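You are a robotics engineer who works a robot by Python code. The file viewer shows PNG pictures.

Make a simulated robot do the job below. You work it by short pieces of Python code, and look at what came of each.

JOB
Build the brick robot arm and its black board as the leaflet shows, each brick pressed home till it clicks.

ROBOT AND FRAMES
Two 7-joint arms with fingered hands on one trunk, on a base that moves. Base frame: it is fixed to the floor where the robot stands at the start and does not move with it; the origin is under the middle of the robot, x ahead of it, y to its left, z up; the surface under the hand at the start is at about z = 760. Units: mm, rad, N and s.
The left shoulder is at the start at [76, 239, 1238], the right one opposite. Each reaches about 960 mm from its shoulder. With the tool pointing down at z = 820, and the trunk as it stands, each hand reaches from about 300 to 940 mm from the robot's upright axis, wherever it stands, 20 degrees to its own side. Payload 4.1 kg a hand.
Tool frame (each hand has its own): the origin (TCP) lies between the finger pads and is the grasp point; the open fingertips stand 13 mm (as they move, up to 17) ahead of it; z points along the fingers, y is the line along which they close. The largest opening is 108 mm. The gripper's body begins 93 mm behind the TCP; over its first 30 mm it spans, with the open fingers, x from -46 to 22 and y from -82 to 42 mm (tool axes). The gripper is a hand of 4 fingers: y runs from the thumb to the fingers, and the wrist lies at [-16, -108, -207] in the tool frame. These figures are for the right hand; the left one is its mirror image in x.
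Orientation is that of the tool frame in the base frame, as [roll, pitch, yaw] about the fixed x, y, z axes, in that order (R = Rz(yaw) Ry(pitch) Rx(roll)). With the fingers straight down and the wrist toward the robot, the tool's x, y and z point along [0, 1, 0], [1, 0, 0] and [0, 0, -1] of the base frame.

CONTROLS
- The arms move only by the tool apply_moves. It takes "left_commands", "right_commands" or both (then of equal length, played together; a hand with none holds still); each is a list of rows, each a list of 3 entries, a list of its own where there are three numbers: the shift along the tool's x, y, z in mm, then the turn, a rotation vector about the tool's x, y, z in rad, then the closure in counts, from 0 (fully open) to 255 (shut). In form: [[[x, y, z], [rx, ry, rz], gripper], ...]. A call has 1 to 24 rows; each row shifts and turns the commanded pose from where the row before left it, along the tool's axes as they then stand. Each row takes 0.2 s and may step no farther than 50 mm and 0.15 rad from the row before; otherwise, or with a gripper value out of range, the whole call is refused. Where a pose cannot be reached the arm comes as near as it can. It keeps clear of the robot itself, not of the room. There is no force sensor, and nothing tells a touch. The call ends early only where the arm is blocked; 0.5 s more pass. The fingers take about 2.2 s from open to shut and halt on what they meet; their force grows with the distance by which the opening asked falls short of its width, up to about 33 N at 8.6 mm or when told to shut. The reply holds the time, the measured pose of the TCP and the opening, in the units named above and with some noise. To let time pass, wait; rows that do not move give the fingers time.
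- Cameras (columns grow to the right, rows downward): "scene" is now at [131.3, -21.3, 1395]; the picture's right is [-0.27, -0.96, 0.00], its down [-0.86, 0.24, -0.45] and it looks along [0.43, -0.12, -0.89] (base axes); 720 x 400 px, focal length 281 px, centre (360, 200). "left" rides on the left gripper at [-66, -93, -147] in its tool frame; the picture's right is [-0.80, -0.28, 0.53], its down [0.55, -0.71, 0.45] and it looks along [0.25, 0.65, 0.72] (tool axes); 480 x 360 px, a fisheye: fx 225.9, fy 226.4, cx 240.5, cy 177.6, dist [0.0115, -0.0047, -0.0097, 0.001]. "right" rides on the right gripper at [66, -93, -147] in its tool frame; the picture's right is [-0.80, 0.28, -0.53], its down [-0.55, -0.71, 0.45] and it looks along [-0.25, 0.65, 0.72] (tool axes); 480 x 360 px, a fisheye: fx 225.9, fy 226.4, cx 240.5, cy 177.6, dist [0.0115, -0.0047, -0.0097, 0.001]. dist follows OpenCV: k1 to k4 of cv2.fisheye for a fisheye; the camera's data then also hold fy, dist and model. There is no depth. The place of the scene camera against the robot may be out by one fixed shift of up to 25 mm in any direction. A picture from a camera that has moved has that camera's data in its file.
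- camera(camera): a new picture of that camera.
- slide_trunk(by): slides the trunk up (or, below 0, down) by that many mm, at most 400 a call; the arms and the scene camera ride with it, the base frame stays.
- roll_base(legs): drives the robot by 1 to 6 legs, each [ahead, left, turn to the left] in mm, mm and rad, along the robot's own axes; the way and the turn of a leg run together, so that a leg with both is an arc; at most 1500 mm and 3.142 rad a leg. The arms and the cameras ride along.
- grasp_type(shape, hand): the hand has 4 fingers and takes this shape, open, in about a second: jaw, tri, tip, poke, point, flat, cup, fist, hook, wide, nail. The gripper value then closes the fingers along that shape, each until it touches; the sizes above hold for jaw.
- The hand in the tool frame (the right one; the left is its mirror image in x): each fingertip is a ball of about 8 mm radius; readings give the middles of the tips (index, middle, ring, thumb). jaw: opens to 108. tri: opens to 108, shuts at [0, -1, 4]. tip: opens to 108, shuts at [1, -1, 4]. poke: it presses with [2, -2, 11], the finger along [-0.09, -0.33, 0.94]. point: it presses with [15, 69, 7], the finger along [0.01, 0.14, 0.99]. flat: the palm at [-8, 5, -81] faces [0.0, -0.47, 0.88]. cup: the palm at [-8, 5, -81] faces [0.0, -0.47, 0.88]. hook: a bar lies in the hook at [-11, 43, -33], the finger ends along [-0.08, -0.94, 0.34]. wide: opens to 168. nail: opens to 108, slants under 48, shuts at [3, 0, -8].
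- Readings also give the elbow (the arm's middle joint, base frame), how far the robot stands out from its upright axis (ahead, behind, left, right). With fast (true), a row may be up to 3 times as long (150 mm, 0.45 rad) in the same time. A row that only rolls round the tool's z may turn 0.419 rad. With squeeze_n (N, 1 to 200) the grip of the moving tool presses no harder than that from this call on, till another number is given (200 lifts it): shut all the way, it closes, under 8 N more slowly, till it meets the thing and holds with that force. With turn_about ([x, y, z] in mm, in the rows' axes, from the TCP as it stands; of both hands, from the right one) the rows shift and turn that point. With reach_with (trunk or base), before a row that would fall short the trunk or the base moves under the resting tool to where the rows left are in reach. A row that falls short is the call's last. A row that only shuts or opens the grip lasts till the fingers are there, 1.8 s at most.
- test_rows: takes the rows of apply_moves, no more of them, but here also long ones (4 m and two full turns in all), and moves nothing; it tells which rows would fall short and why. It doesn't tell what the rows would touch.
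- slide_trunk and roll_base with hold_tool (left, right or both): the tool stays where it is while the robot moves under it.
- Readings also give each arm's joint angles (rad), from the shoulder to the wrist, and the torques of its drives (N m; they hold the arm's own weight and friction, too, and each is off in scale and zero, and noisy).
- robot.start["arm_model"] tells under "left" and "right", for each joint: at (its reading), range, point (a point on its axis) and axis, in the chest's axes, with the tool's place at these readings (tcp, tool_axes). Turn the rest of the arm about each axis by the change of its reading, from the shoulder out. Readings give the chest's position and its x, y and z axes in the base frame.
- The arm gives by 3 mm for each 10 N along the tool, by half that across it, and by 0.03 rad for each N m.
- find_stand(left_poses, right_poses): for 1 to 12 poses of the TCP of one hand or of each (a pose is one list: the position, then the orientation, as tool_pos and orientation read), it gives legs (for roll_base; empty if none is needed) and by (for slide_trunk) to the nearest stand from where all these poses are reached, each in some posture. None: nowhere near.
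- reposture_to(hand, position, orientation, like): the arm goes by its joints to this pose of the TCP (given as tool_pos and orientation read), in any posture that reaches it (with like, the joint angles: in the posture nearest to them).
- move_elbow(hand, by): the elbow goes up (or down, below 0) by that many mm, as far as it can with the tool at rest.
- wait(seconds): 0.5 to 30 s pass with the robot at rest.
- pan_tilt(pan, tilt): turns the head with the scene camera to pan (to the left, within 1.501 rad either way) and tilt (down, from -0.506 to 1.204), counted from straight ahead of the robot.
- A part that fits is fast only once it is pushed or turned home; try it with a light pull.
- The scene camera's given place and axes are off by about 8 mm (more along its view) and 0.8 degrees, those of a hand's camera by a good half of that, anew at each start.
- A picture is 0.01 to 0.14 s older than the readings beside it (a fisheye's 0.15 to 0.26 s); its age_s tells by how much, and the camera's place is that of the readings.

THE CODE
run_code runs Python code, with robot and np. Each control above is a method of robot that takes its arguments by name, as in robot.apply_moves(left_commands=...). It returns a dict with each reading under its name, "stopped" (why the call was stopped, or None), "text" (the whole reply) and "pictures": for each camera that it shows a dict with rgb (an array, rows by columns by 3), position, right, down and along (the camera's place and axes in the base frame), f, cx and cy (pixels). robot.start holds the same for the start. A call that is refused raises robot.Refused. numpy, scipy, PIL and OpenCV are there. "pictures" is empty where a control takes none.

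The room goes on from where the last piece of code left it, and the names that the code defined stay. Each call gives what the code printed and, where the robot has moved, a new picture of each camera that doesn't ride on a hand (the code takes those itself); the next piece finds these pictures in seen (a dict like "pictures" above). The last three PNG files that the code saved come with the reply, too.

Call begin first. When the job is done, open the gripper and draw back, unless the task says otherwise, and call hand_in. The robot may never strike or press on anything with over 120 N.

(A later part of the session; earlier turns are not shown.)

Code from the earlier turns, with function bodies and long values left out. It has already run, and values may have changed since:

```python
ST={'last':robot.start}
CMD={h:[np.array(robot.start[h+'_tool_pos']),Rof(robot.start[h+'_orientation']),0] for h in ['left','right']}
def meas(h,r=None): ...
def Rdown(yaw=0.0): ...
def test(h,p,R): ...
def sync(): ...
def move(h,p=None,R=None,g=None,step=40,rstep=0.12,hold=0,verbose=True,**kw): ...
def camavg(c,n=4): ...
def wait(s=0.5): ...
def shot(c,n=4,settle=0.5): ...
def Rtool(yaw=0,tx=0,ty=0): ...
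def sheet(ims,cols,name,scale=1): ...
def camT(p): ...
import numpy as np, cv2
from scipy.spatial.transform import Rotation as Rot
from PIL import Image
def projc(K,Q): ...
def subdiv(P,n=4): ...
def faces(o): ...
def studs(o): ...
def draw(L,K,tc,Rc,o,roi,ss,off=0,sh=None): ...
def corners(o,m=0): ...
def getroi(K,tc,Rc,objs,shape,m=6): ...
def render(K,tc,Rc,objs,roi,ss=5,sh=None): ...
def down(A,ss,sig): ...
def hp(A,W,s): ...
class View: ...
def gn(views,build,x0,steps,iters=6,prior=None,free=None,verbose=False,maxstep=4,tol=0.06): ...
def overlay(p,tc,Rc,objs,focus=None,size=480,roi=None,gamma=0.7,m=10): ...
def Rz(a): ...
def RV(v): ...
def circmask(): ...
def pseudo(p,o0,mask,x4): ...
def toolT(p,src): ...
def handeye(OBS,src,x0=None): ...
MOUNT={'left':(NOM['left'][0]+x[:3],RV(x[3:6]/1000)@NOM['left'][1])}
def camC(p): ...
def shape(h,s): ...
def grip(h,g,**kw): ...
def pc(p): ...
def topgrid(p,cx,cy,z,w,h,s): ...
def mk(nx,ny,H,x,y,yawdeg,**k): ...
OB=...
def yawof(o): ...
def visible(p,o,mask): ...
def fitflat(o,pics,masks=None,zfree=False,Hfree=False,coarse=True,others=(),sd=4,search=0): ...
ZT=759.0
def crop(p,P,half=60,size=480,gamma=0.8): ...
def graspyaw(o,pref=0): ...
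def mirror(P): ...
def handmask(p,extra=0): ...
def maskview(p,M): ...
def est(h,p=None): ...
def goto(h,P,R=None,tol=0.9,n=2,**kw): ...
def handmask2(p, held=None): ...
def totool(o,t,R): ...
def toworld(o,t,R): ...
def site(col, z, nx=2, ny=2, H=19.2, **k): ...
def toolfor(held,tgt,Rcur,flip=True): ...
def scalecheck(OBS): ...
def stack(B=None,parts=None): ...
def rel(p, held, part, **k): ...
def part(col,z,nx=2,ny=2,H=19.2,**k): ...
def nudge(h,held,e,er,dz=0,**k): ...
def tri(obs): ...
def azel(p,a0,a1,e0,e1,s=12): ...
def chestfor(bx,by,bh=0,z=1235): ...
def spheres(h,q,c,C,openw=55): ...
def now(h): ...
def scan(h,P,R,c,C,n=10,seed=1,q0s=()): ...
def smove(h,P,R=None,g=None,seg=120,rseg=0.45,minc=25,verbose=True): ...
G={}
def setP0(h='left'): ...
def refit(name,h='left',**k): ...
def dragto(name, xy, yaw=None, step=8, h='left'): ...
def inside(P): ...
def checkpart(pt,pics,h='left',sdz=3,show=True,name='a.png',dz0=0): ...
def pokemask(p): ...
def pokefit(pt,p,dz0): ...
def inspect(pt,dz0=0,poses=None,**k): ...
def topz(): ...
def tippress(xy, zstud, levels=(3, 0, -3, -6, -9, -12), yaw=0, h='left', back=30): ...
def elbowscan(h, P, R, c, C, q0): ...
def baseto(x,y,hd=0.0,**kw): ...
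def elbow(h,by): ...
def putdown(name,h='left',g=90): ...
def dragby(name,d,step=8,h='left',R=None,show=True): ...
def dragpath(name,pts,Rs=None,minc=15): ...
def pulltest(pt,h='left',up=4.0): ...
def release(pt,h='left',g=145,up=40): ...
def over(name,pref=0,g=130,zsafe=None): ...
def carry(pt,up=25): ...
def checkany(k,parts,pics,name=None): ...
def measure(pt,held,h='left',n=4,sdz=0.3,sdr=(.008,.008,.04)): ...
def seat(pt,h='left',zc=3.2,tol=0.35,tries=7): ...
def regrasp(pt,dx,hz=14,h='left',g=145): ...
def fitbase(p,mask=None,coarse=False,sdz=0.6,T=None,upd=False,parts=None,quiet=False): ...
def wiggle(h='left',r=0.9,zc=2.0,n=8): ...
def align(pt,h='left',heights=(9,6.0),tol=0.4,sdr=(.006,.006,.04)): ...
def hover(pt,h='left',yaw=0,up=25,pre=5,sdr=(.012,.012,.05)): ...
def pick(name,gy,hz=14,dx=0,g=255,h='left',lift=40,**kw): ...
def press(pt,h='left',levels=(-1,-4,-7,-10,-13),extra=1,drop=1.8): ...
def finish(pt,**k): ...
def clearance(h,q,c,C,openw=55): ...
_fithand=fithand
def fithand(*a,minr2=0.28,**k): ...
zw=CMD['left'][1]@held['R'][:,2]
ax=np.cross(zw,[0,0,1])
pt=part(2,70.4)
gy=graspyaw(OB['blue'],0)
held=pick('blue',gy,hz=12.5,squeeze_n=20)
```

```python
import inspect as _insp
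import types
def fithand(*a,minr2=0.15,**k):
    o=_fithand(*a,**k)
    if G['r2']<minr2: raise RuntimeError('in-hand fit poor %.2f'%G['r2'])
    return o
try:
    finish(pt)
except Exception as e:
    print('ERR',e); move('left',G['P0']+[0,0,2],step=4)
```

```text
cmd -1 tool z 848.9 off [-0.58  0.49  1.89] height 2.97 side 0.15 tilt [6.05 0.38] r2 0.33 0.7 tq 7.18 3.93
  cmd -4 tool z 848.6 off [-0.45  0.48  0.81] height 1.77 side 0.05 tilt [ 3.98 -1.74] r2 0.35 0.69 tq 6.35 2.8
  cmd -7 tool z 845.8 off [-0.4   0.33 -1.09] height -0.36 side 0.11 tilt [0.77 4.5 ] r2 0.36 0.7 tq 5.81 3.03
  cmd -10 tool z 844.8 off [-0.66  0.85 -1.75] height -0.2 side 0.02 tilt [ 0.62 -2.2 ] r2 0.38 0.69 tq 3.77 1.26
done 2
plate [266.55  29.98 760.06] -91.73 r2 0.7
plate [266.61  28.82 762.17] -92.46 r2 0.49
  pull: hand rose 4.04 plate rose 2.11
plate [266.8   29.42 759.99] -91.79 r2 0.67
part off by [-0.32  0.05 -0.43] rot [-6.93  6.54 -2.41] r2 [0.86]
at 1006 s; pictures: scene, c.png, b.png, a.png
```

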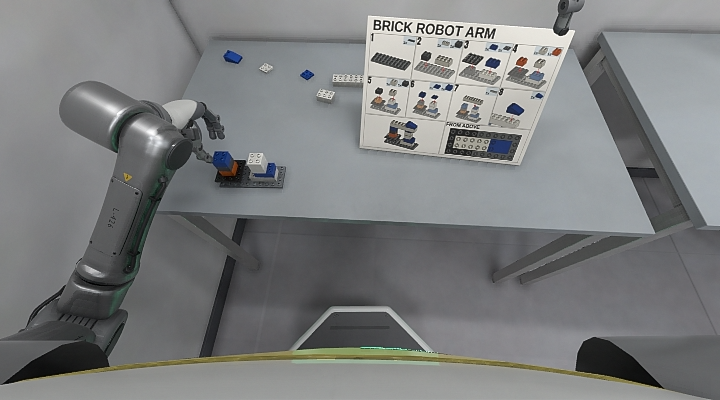

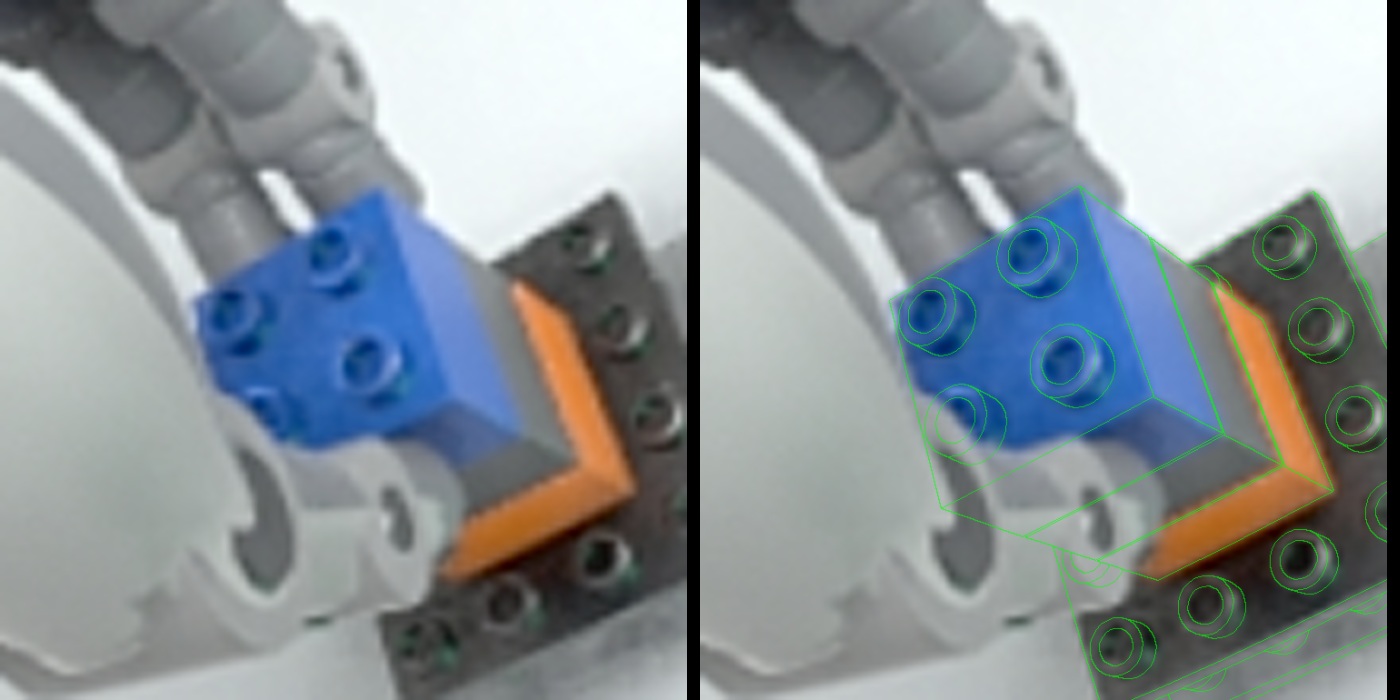

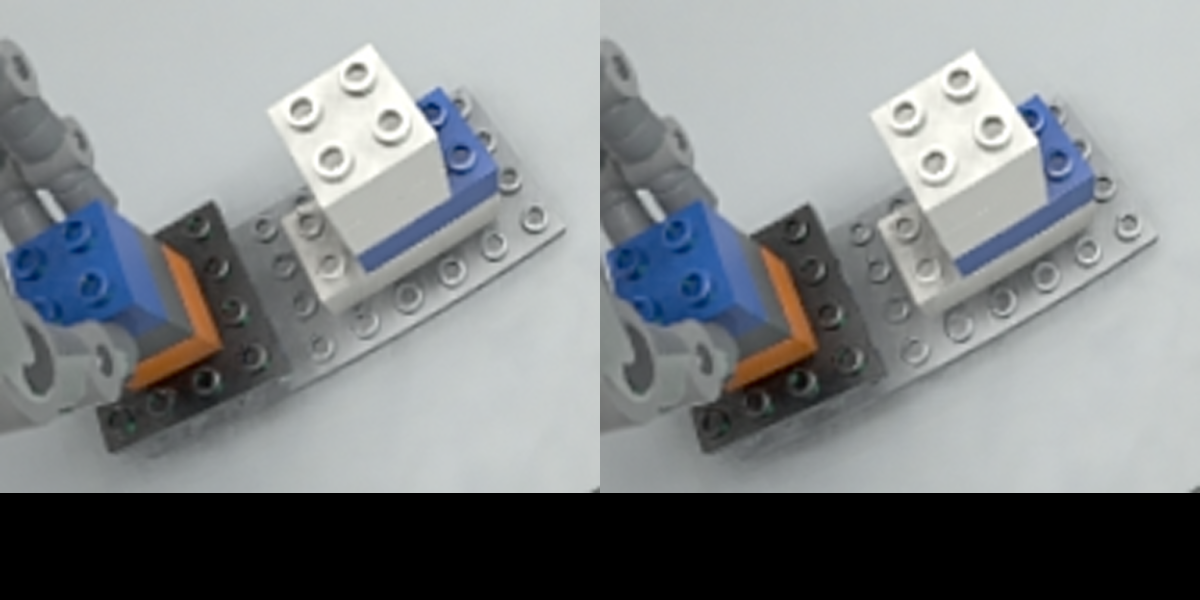

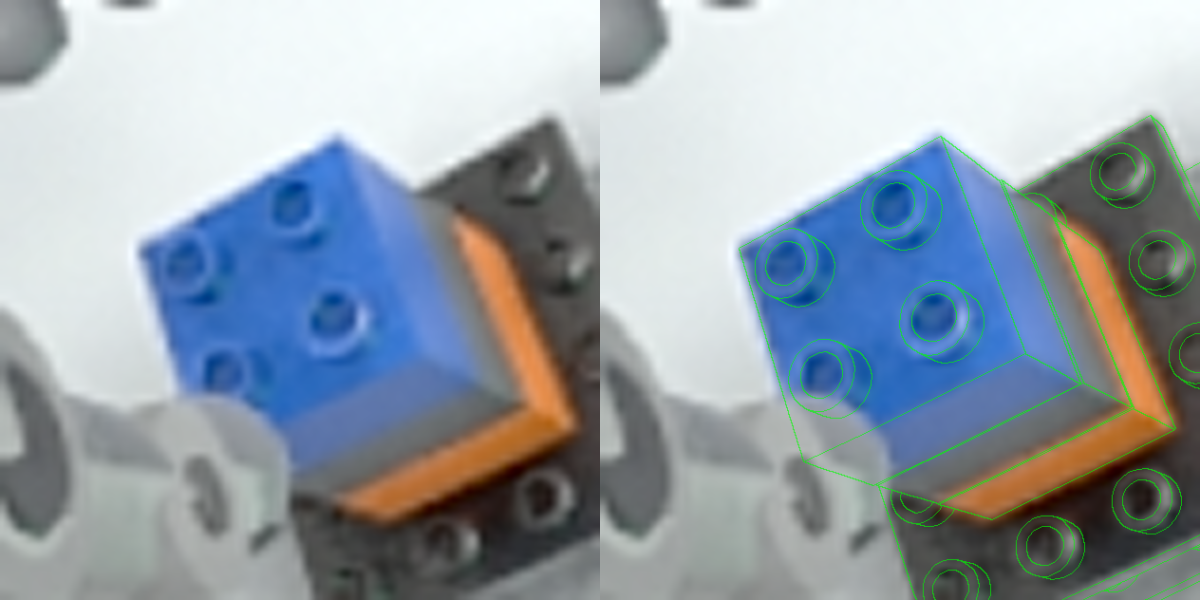

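```python
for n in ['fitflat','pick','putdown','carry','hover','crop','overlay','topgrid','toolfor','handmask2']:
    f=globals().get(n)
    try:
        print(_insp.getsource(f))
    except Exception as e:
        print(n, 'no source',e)
print(ST['last']['text'])
print({k:(v['p'],np.degrees(yawof(v))) for k,v in OB.items()})
```

```text
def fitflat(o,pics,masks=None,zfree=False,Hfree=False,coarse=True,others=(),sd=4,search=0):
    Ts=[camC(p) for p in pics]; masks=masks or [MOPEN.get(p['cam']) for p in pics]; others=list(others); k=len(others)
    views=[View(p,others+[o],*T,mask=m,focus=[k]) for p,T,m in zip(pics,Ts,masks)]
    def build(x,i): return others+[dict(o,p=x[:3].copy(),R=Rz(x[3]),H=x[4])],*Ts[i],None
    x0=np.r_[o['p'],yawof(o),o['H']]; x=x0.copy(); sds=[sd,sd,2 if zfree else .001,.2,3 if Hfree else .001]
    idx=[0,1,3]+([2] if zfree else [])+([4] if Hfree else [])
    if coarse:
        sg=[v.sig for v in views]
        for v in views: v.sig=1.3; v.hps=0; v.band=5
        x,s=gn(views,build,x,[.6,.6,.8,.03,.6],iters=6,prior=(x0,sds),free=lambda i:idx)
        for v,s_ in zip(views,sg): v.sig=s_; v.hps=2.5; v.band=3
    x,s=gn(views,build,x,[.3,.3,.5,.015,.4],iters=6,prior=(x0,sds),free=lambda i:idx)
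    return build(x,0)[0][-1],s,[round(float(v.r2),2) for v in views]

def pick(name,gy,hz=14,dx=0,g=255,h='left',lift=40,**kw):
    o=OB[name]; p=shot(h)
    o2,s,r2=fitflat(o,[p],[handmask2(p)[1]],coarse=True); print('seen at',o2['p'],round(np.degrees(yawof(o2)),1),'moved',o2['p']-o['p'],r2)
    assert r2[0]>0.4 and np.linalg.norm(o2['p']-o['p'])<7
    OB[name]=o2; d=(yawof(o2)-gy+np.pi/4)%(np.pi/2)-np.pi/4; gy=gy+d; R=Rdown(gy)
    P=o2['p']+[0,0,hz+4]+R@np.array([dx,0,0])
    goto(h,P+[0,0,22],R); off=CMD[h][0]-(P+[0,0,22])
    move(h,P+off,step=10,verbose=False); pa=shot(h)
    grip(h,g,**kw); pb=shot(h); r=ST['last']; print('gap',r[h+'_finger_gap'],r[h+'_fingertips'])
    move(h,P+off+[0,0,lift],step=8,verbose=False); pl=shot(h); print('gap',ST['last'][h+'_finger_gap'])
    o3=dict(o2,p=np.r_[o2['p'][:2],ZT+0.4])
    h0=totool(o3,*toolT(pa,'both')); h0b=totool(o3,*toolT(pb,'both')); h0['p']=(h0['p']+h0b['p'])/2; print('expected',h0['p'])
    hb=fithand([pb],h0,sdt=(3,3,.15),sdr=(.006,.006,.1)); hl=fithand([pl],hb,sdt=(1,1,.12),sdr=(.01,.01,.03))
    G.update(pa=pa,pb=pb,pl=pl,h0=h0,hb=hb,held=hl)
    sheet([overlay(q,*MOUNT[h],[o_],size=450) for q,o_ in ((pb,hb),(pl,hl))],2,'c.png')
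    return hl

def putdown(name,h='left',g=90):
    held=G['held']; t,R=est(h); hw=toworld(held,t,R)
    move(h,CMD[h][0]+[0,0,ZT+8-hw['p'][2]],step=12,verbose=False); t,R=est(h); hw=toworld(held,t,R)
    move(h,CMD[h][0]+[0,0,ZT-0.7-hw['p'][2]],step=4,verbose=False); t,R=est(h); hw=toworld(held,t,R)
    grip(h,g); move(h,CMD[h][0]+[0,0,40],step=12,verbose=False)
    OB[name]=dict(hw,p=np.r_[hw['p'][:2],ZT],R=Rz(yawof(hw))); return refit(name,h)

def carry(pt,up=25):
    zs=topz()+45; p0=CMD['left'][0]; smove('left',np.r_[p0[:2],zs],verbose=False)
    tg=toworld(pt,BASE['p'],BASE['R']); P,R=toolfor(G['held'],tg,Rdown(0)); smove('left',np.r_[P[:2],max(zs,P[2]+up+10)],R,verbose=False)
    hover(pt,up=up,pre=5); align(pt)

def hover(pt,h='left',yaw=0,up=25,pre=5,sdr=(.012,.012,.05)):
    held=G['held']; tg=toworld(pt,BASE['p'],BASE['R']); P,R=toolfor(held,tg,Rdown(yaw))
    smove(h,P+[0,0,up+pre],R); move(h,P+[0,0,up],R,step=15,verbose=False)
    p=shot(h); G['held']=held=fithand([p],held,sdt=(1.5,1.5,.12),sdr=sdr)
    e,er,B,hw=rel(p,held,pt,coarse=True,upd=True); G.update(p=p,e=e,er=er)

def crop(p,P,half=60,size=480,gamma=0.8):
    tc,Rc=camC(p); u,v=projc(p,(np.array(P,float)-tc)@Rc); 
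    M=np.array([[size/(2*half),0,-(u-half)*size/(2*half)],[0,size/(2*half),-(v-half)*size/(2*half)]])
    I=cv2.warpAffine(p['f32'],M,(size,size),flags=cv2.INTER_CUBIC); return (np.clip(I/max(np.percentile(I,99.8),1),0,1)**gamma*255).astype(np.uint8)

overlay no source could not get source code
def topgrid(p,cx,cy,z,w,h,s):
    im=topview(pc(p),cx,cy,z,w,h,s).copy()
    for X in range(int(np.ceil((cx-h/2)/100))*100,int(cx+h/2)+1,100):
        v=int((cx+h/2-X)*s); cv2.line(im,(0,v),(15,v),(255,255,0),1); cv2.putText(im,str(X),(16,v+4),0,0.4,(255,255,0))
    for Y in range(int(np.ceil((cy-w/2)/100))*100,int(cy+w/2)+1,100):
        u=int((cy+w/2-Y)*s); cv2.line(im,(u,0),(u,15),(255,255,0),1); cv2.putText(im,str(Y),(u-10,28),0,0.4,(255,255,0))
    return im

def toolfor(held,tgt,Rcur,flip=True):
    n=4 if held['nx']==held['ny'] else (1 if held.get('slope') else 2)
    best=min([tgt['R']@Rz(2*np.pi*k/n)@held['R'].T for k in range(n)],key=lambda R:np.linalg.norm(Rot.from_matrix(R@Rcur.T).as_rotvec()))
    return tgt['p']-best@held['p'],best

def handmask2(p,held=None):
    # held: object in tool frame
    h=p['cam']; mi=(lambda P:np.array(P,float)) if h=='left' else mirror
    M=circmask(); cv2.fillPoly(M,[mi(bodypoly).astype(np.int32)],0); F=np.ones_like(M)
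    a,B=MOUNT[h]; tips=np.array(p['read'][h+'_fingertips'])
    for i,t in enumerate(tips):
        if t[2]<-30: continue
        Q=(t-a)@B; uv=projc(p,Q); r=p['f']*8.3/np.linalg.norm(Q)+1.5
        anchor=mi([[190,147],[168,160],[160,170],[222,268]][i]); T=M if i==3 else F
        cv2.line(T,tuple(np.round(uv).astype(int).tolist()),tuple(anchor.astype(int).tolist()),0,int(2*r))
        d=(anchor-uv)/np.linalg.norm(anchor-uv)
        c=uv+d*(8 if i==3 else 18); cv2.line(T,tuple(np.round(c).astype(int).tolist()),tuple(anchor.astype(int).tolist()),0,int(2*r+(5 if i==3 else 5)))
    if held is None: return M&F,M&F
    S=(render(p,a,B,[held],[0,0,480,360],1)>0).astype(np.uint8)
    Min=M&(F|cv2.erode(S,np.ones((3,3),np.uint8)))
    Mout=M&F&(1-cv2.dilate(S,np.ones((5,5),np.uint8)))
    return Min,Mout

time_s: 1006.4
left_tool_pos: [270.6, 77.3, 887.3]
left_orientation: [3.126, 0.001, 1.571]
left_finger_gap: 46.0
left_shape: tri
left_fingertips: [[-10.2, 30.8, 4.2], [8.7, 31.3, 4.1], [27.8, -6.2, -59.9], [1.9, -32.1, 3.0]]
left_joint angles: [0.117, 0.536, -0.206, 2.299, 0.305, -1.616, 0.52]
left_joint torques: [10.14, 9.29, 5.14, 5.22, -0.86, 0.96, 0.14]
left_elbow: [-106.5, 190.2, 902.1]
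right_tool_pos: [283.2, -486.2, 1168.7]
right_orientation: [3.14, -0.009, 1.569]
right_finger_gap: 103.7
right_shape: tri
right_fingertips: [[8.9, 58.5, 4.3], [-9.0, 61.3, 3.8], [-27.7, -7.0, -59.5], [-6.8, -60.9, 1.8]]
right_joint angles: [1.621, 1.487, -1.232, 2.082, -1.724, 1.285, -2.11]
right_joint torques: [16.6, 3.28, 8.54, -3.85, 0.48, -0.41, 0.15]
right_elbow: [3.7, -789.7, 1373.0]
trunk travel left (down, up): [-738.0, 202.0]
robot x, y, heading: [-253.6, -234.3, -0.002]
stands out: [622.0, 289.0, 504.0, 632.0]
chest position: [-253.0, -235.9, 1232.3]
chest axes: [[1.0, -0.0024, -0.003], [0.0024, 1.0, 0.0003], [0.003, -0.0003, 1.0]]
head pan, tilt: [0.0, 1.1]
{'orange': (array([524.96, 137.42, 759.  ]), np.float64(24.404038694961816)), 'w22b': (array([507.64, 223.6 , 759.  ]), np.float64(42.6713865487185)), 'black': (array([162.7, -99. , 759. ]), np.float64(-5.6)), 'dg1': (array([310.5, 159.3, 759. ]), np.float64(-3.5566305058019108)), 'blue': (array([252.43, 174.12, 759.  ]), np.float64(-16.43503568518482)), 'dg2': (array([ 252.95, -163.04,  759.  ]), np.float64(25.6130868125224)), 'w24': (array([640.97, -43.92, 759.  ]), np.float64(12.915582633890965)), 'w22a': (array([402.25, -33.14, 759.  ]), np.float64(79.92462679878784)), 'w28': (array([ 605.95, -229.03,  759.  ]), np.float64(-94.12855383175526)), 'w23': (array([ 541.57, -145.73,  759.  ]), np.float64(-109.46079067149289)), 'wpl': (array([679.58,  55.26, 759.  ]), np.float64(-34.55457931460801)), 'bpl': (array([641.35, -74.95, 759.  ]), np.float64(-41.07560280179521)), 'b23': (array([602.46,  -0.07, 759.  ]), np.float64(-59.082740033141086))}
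at 1006 s; pictures: none, as the robot has not moved
```

```python
pt=part(7,83.2,2,2,6.4)
smove('left',[275,77,930])
smove('left',[380,40,930],Rdown(0))
baseto(-90,-250,0)
sync()
print(CMD['left'])
```

```text
left at [277.   76.6 930. ] {'leaf': 340, 'lwall': 156, 'fwall': 515, 'table': 216, 'model': 196} q [0.204, 0.559, -0.169, 2.34, 0.375, -1.737, 0.545]
left at [381.1  39.2 931.4] {'leaf': 282, 'lwall': 185, 'fwall': 407, 'table': 164, 'model': 151} q [0.452, 0.499, -0.265, 2.019, 0.358, -1.672, 0.546]
base [-95.8, -247.7, -0.008] None L [544.3, 25.6, 930.3] R [445.9, -501.4, 1168.8]
    {'leaf': 207, 'lwall': 189, 'fwall': 244, 'table': 120, 'model': 51} {'leaf': 139, 'lwall': 797, 'fwall': 310, 'table': 445, 'model': 572} []
[array([544.3,  25.6, 930.3]), array([[-0.  ,  1.  ,  0.  ],
       [ 1.  ,  0.  ,  0.01],
       [ 0.01,  0.  , -1.  ]]), 145]
at 1010 s; pictures: scene
```

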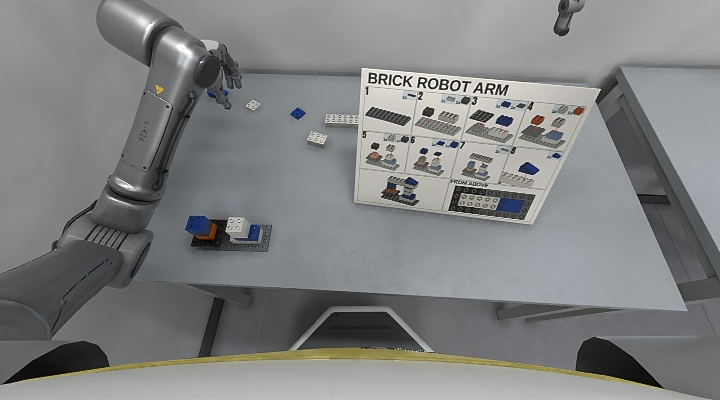

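```python
print(ST['last']['left_elbow'],ST['last']['left_joint angles'],topz())
p=shot('left'); 
o2,s,r2=fitflat(OB['bpl'],[p],[handmask2(p)[1]]); print(o2['p'],np.degrees(yawof(o2)),r2)
Image.fromarray(p['rgb']).resize((960,720)).save('a.png')
```

```text
[180.9, 150.7, 942.1] [0.45, 0.499, -0.271, 2.021, 0.349, -1.672, 0.546] 853.1
[645.64 -81.82 759.  ] -40.23682210488772 [0.88]
at 1011 s; pictures: scene, a.png
```

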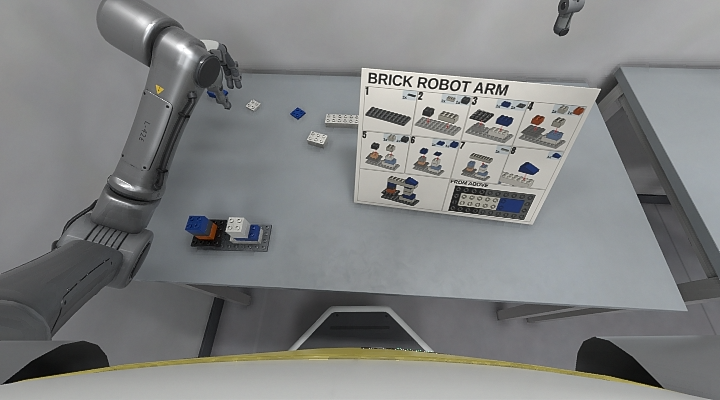

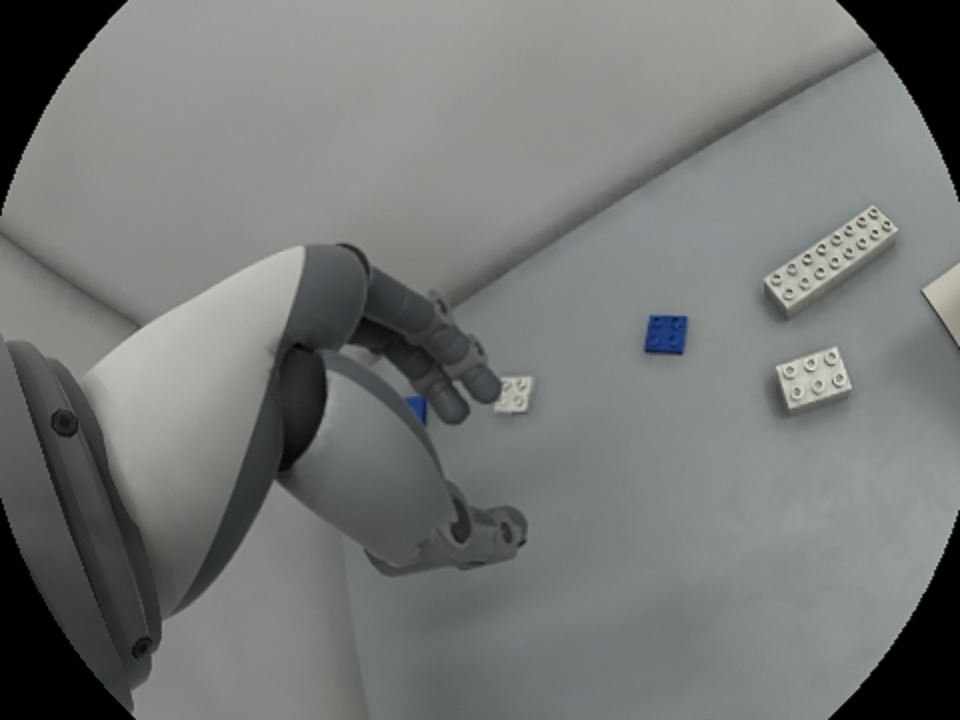

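```python
OB['bpl']=o2
elbow('left',70); sync()
smove('left',[640,-78,880],Rdown(np.radians(-40.2)))
r=shape('left','nail'); print(r['left_finger_gap'],r['left_fingertips'])
r=grip('left',155); print(r['left_finger_gap'],r['left_fingertips'])
smove('left',[645,-82,815])
p,o2,r2=refit('bpl')
Image.fromarray(overlay(p,*camC(p),[o2],size=600,m=50)).save('a.png')
```

```text
elbow [181.4, 229.8, 1007.4] [0.515, 0.784, -0.517, 2.053, 0.51, -1.517, 0.833] {'leaf': 207, 'lwall': 107, 'fwall': 244, 'table': 185, 'model': 140} None
left at [642.3 -80.2 882.1] {'leaf': 164, 'lwall': 167, 'fwall': 137, 'table': 178, 'model': 131} q [0.782, 0.651, -0.682, 1.574, 0.941, -1.126, 0.079]
103.7 [[-0.7, 60.7, 4.2], [9.6, -4.9, -47.9], [27.8, -6.2, -59.9], [6.8, -60.6, 1.4]]
42.4 [[-0.9, 29.7, -8.2], [9.6, -4.2, -50.3], [27.8, -6.2, -59.9], [0.7, -29.6, -9.6]]
left at [645.3 -83.8 816.9] {'leaf': 162, 'lwall': 186, 'fwall': 134, 'table': 112, 'model': 102} q [0.738, 0.586, -0.719, 1.452, 0.904, -1.016, 0.016]
bpl at [646.2  -80.33 759.  ] -40.9 [0.85]
at 1019 s; pictures: scene, a.png
```

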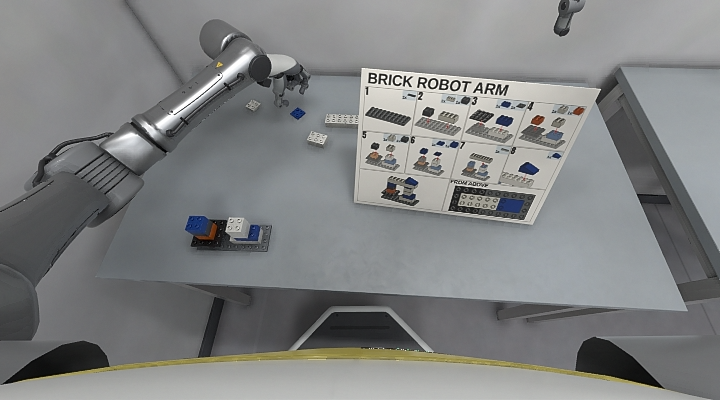

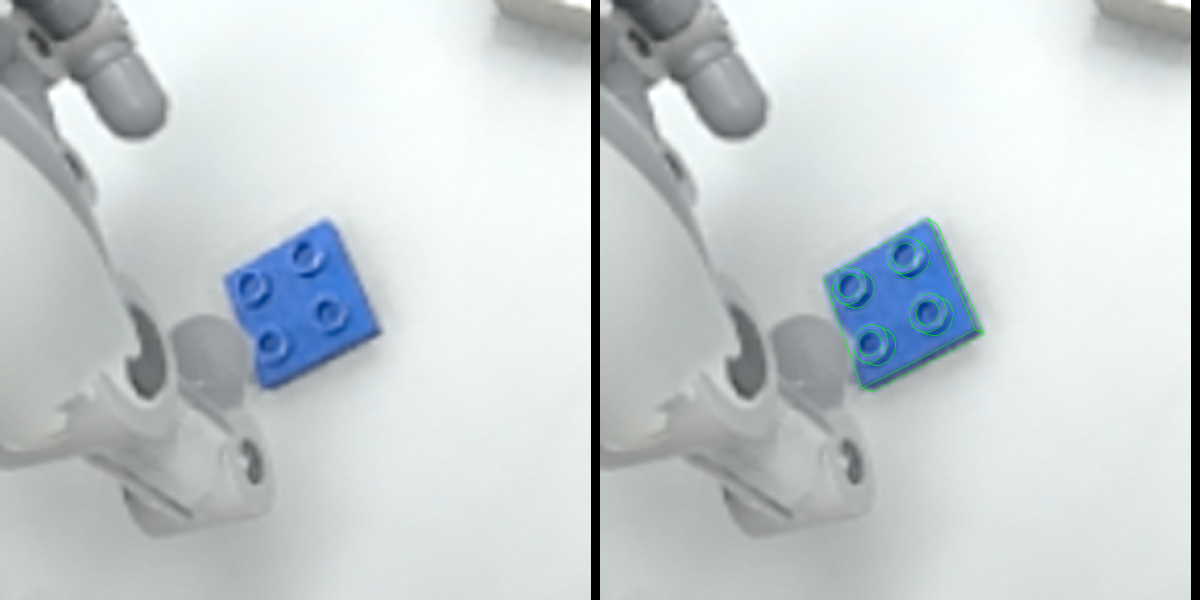

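```python
gy=yawof(OB['bpl']); R=Rdown(gy); P=OB['bpl']['p']*[1,1,0]
goto('left',P+[0,0,782],R,tol=0.7); off=CMD['left'][0]-(P+[0,0,782])
p,o2,r2=refit('bpl'); print('in tool',totool(o2,*toolT(p,'both'))['p'])
ims=[]
for z in (768,764,762,760,758.5):
    move('left',P+off+[0,0,z],step=4,verbose=False); p=shot('left',2,settle=0.6); r=ST['last']
    print(z,toolT(p,'both')[0],r['left_fingertips'][0],r['left_fingertips'][3],r['left_joint torques'][:4]); ims.append(crop(p,P+[0,0,762],60,400))
sheet(ims,3,'a.png')
p,o2,r2=refit('bpl'); print('in tool',totool(o2,*toolT(p,'both'))['p'])
```

```text
left goto [646.2  -80.33 782.  ] left over [ 1.1  -0.29  1.94] [ 0.84 -2.28  4.85] cmd offset [-2.81  0.76 -2.75]
bpl at [645.9 -80.5 759. ] -40.2 [0.84]
in tool [ 0.3   0.84 21.11]
768 [645.99 -80.68 766.19] [-0.9, 29.7, -8.2] [0.7, -29.6, -9.6] [19.32, 9.08, 7.58, 4.51]
764 [645.49 -80.38 763.02] [-0.9, 29.7, -8.2] [0.7, -29.6, -9.6] [18.97, 9.83, 7.45, 4.0]
762 [645.67 -80.06 760.77] [-0.9, 29.7, -8.2] [0.7, -29.6, -9.6] [19.59, 8.97, 7.69, 4.3]
760 [646.64 -81.41 761.24] [-1.1, 28.6, -7.6] [0.7, -29.6, -9.6] [17.46, 8.35, 6.19, 3.95]
758.5 [645.72 -81.73 761.24] [-1.1, 28.6, -7.6] [0.7, -29.6, -9.6] [16.86, 8.02, 5.36, 3.78]
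bpl at [646.23 -81.28 759.  ] -40.6 [0.68]
in tool [0.71 0.26 2.24]
at 1030 s; pictures: scene, a.png
```

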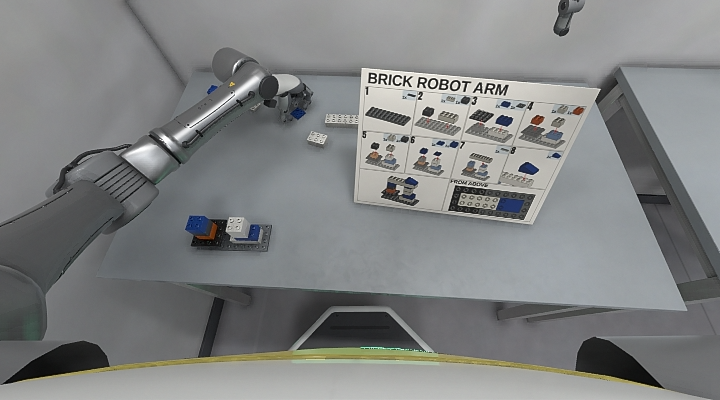

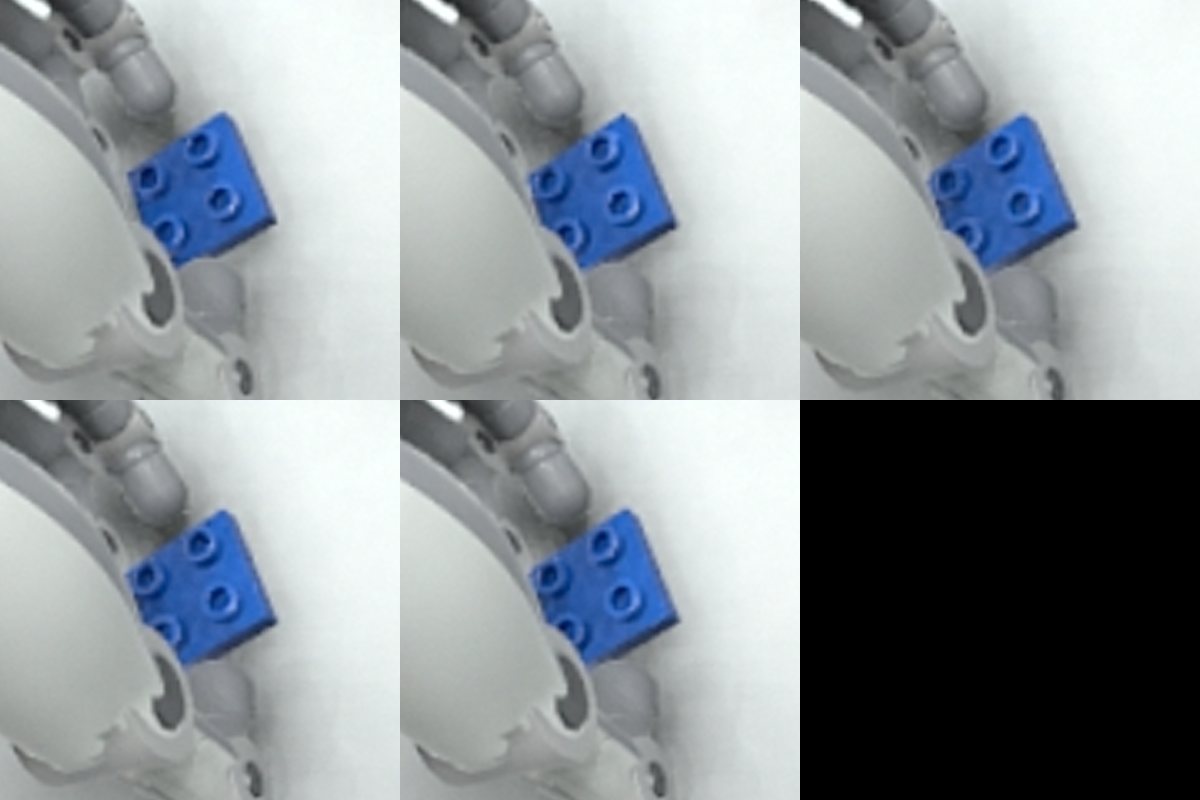

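```python
move('left',P+off+[0,0,760],step=4,verbose=False); pa=shot('left',2)
r=grip('left',255,squeeze_n=5); pb=shot('left'); r=ST['last']; print(r['left_finger_gap'],r['left_fingertips'],toolT(pb,'both')[0])
move('left',P+off+[0,0,776],step=8,verbose=False); pl=shot('left'); r=ST['last']; print(r['left_finger_gap'],r['left_fingertips'])
sheet([crop(q,toolT(q,'both')[0],60,450) for q in (pa,pb,pl)],3,'a.png')
```

```text
27.9 [[-2.0, 22.1, -8.0], [9.8, -4.9, -60.6], [27.0, -5.4, -67.5], [-0.8, -20.8, -8.8]] [646.12 -81.39 761.33]
26.5 [[-1.7, 20.8, -8.3], [9.8, -4.1, -61.3], [27.3, -7.1, -68.9], [-0.8, -20.8, -8.8]]
at 1034 s; pictures: scene, a.png
```

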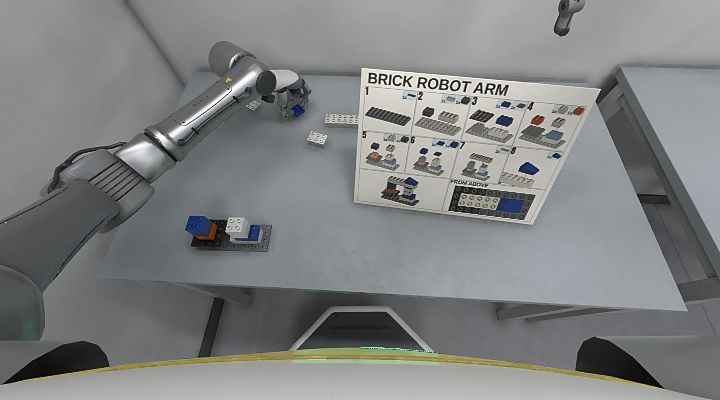

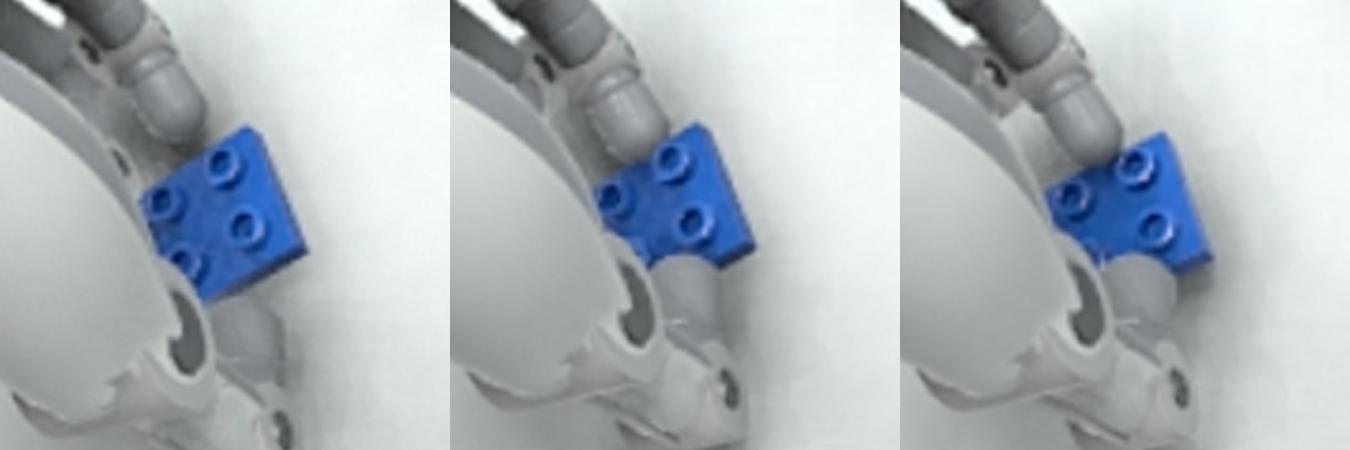

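```python
o3=dict(OB['bpl'],p=np.r_[OB['bpl']['p'][:2],ZT+0.4])
h0=totool(o3,*toolT(pb,'both')); print(h0['p'],h0['R'][:,2])
hb=fithand([pb],h0,sdt=(3,3,.3),sdr=(.01,.01,.1)); 
pl2=shot('left',6)
hl=fithand([pl2],hb,sdt=(2,2,1.0),sdr=(.15,.15,.1),iters=12)
hl=fithand([pl2],hl,sdt=(2,2,1.0),sdr=(.15,.15,.1),iters=12,coarse=False)
hl0=fithand([pl2],hb,sdt=(2,2,.12),sdr=(.01,.01,.1),iters=12)
sheet([overlay(q,*MOUNT['left'],[o_],size=450) for q,o_ in ((pb,hb),(pl2,hl),(pl2,hl0))],1,'c.png')
```

```text
[0.16 0.01 1.93] [-0.  0. -1.]
in hand p [0.59 1.27 2.09] tilt [-5.43  9.32] yaw 89.4 change [0.41 1.28 0.16] [ 4.4   3.92 -8.55] r2 0.64
in hand p [-0.18 -0.56  2.64] tilt [-116.39   54.52] yaw 91.6 change [-1.27 -1.62  0.59] [ 47.9  109.92  42.1 ] r2 0.54
in hand p [-0.06 -0.46  2.81] tilt [-120.27   54.92] yaw 91.59 change [0.1  0.1  0.17] [0.42 3.9  0.11] r2 0.54
in hand p [-1.4 -0.8  2.1] tilt [-31.95  18.26] yaw 92.83 change [-2.11 -2.03  0.02] [10.07 25.68 60.22] r2 0.48
at 1034 s; pictures: scene, c.png
```

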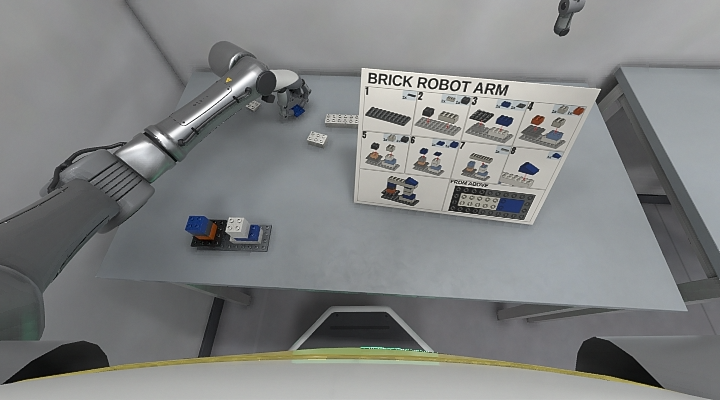

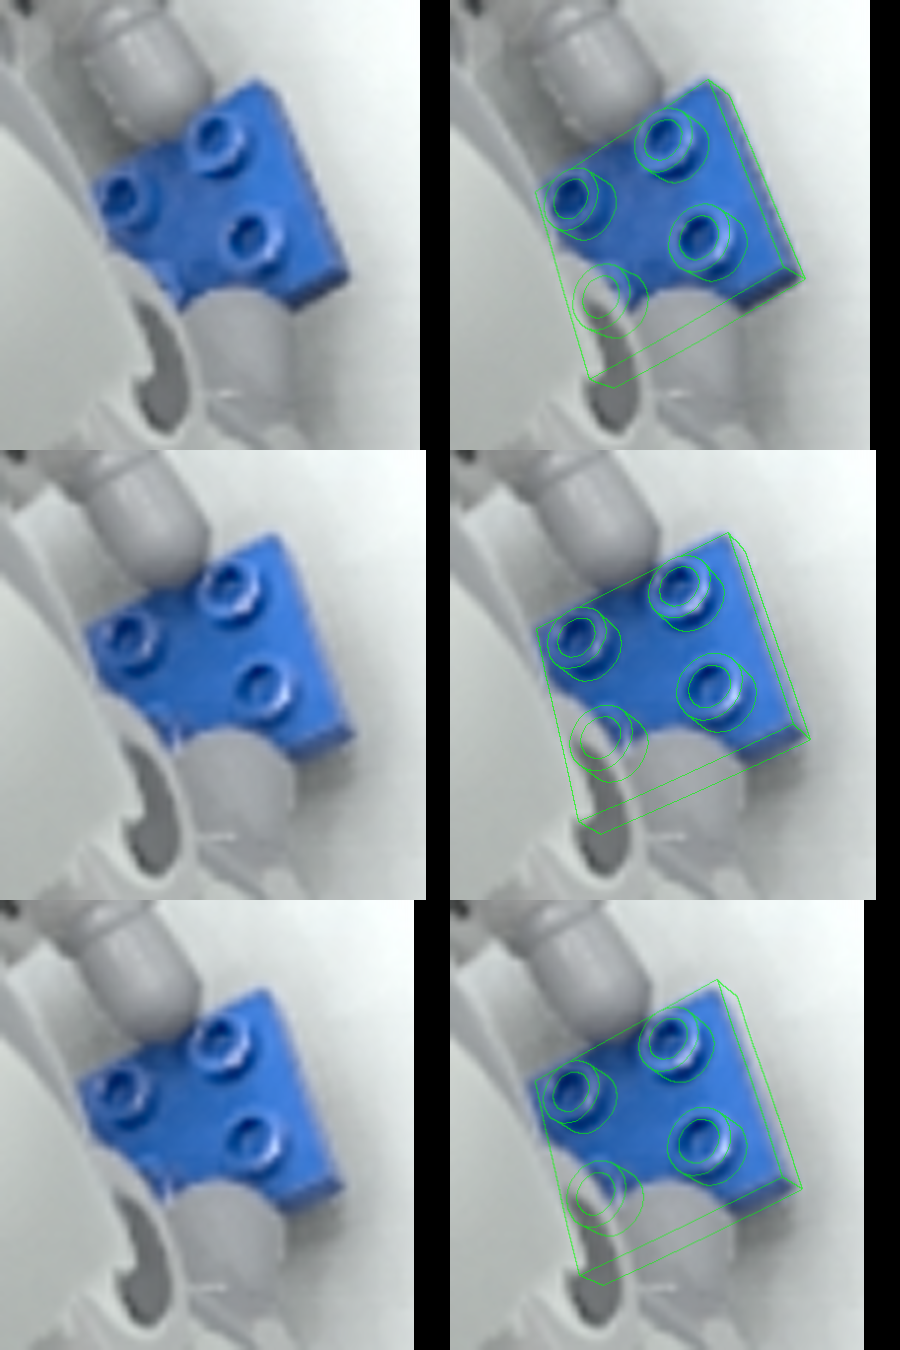

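```python
move('left',P+off+[0,0,795],step=8,verbose=False); wait(2); p=shot('left',6); r=ST['last']; print(r['left_finger_gap'],r['left_fingertips'])
h2=fithand([p],hl,sdt=(2,2,1.0),sdr=(.15,.15,.1),iters=12,coarse=False)
h3=fithand([p],h2,sdt=(2,2,3.0),sdr=(.15,.15,.1),iters=12,coarse=False)
sheet([overlay(q,*MOUNT['left'],[o_],size=600) for q,o_ in ((p,h2),(p,h3))],1,'c.png')
```

```text
26.5 [[-1.7, 20.8, -8.3], [9.8, -4.1, -61.3], [27.3, -7.1, -68.9], [-0.8, -20.8, -8.8]]
in hand p [0.26 0.03 3.47] tilt [-128.6    48.64] yaw 91.82 change [0.28 0.47 0.66] [-5.78  8.17  4.5 ] r2 0.58
in hand p [0.32 0.14 3.63] tilt [-128.81   46.16] yaw 91.76 change [0.07 0.09 0.16] [-2.64  0.26 -1.07] r2 0.59
at 1038 s; pictures: scene, c.png
```

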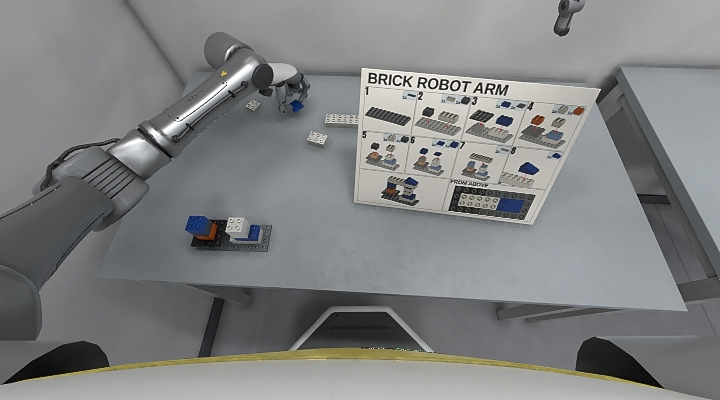

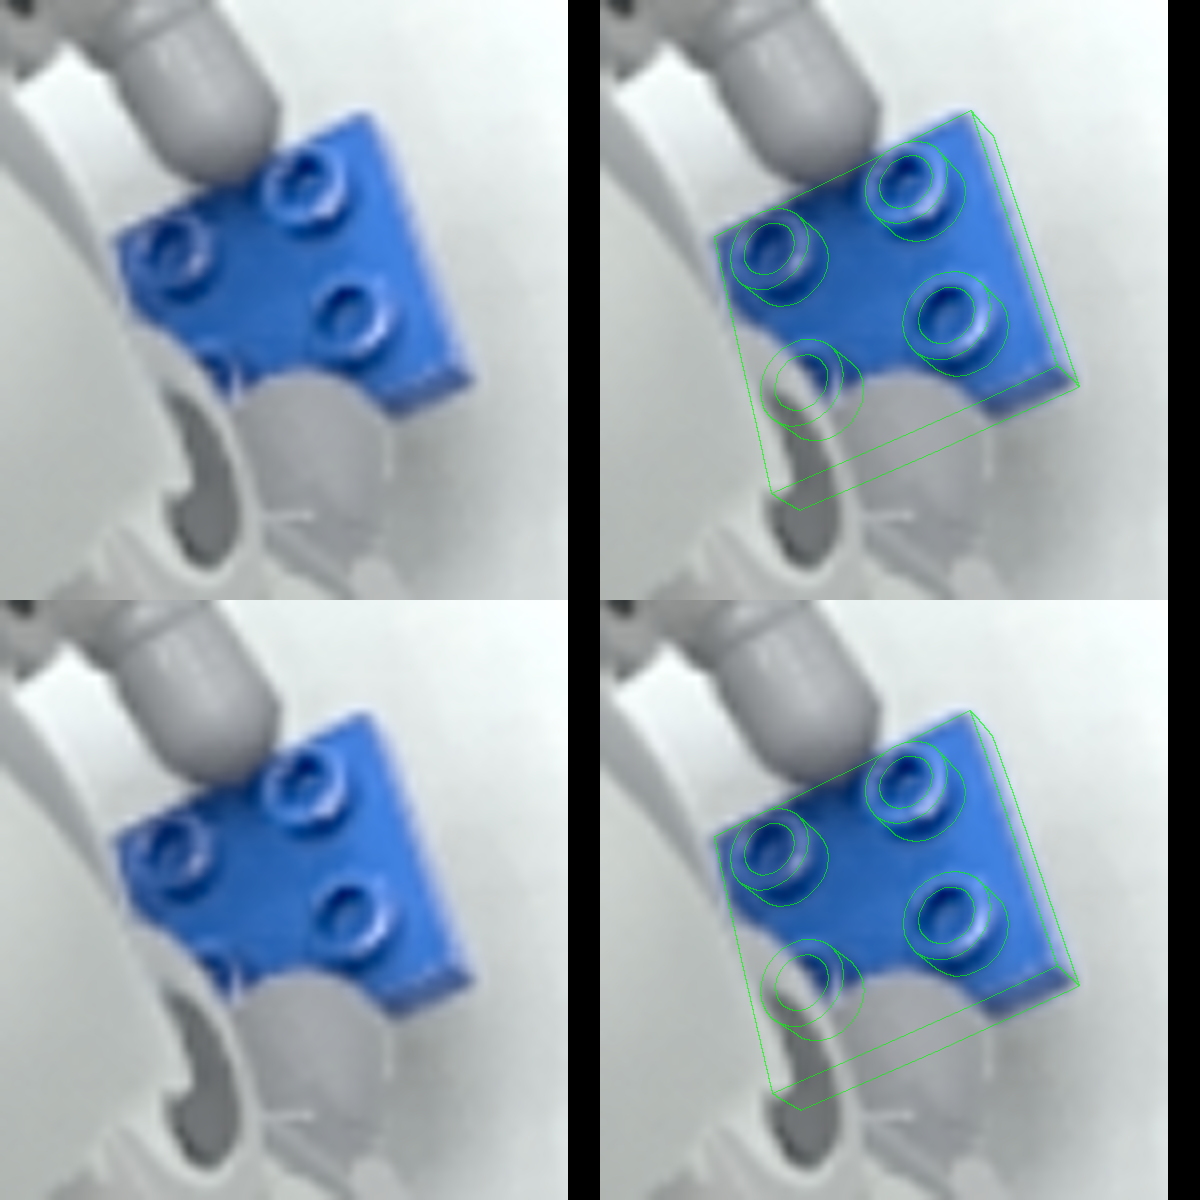

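```python
G['held']=h2
def gmove(P,R=None,step=20,rstep=0.06,minc=25):
    p0,R0,_=CMD['left']; p0=p0.copy(); R0=R0.copy(); P=np.array(P,float); R=R0 if R is None else R
    t=test('left',P,R); assert 'every row is in reach' in t,t
    rv=Rot.from_matrix(R@R0.T).as_rotvec(); n=int(max(1,np.ceil(np.linalg.norm(P-p0)/120),np.ceil(np.linalg.norm(rv)/.45)))
    for i in range(1,n+1):
        move('left',p0+(P-p0)*i/n,RV(rv*i/n)@R0,step=step,rstep=rstep,verbose=False); c=now('left'); assert min(c.values())>minc,c
    print('at',meas('left')[0],c,'gap',ST['last']['left_finger_gap'])
gmove([640,-75,830],step=12)
gmove([590,-30,850],Rdown(0))
baseto(-260,-230,0); sync()
p=shot('left',4); h3=fithand([p],h2,sdt=(2,2,.3),sdr=(.05,.05,.1),iters=8,coarse=False); print(ST['last']['left_finger_gap'],ST['last']['left_elbow'])
Image.fromarray(overlay(p,*MOUNT['left'],[h3],size=500)).save('c.png')
```

```text
at [642.5 -75.7 831.3] {'leaf': 171, 'lwall': 172, 'fwall': 137, 'table': 126, 'model': 113} gap 26.5
at [590.7 -31.7 851. ] {'leaf': 135, 'lwall': 173, 'fwall': 194, 'table': 145, 'model': 67} gap 26.5
base [-259.2, -233.7, 0.009] None L [422.3, -8.5, 851.2] R [281.8, -479.5, 1169.6]
    {'leaf': 205, 'lwall': 165, 'fwall': 364, 'table': 147, 'model': 118} {'leaf': 210, 'lwall': 787, 'fwall': 474, 'table': 463, 'model': 609} []
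in hand p [ 0.52 -0.49  3.77] tilt [-163.51   -3.72] yaw 90.8 change [ 0.1  -0.76  0.32] [-55.43  35.69 -16.86] r2 0.64
23.5 [31.0, 180.9, 967.7]
at 1045 s; pictures: scene, c.png
```

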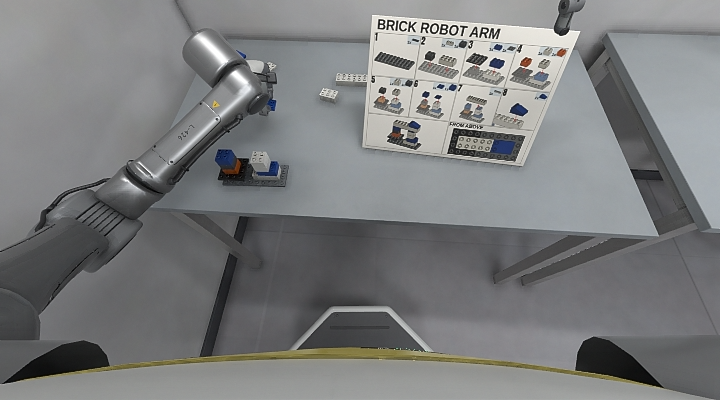

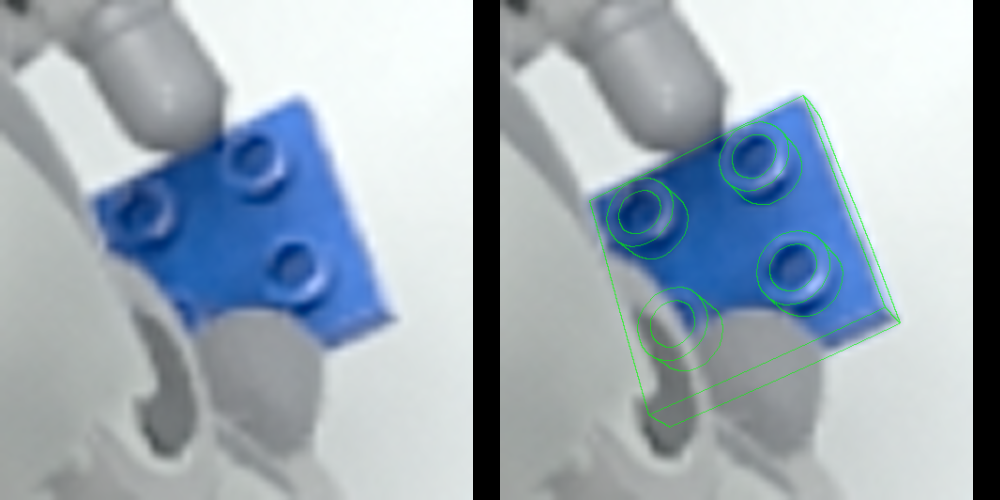

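```python
print(ST['last']['left_fingertips'])
p0=CMD['left'][0].copy()
move('left',np.r_[p0[:2],775],step=15,verbose=False); p=shot('left',2); print(toolT(p,'both')[0],ST['last']['left_finger_gap'],ST['last']['left_fingertips'])
h4=fithand([p],h3,sdt=(2,2,1),sdr=(.1,.1,.1),iters=8,coarse=False)
ims=[crop(p,toolT(p,'both')[0],60,400)]
dz=CMD['left'][0][2]-toolT(p,'both')[0][2]
for z in (767,764.5,762.5):
    move('left',np.r_[p0[:2],z+dz],step=3,verbose=False); p=shot('left',3); r=ST['last']; print(z,toolT(p,'both')[0],r['left_finger_gap'],r['left_fingertips'][0],r['left_fingertips'][3],r['left_joint torques'][:4])
    h4=fithand([p],h4,sdt=(2,2,1),sdr=(.1,.1,.1),iters=8,coarse=False); ims.append(crop(p,toolT(p,'both')[0],60,400))
sheet(ims,2,'a.png')
```

```text
[[-1.7, 19.9, -8.3], [9.6, -2.4, -62.1], [26.0, -4.9, -68.6], [-0.8, -20.5, -8.5]]
[422.58  -7.73 776.27] 23.5 [[-1.7, 19.9, -8.3], [9.6, -2.4, -62.1], [26.0, -4.9, -68.6], [-0.8, -20.5, -8.5]]
in hand p [ 0.4  -0.59  3.76] tilt [-158.78   -8.78] yaw 90.98 change [-0.1  -0.12 -0.01] [-4.63 -4.78  3.07] r2 0.52
767 [422.86  -8.49 768.08] 24.9 [-1.6, 21.0, -7.2] [0.5, -20.0, -8.7] [15.85, 7.99, 6.75, 5.04]
in hand p [0.54 0.91 4.31] tilt [-139.71   11.29] yaw 92.05 change [0.22 1.58 0.54] [ 23.11 -19.31  18.64] r2 0.44
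764.5 [423.92  -8.74 764.99] 25.0 [-1.6, 21.0, -7.2] [0.5, -20.0, -8.7] [16.05, 6.92, 6.25, 5.44]
in hand p [0.13 1.16 4.62] tilt [-15.45  69.71] yaw 90.61 change [0.15 0.51 0.27] [  56.31 -123.59  -30.48] r2 0.57
762.5 [423.1   -9.04 764.57] 25.5 [-1.9, 20.6, -8.1] [0.5, -20.0, -8.7] [13.91, 7.72, 5.75, 4.54]
in hand p [0.5  1.58 5.31] tilt [-16.52  31.49] yaw 91.21 change [0.37 0.25 0.69] [-38.11   0.53  10.57] r2 0.58
at 1051 s; pictures: scene, a.png
```

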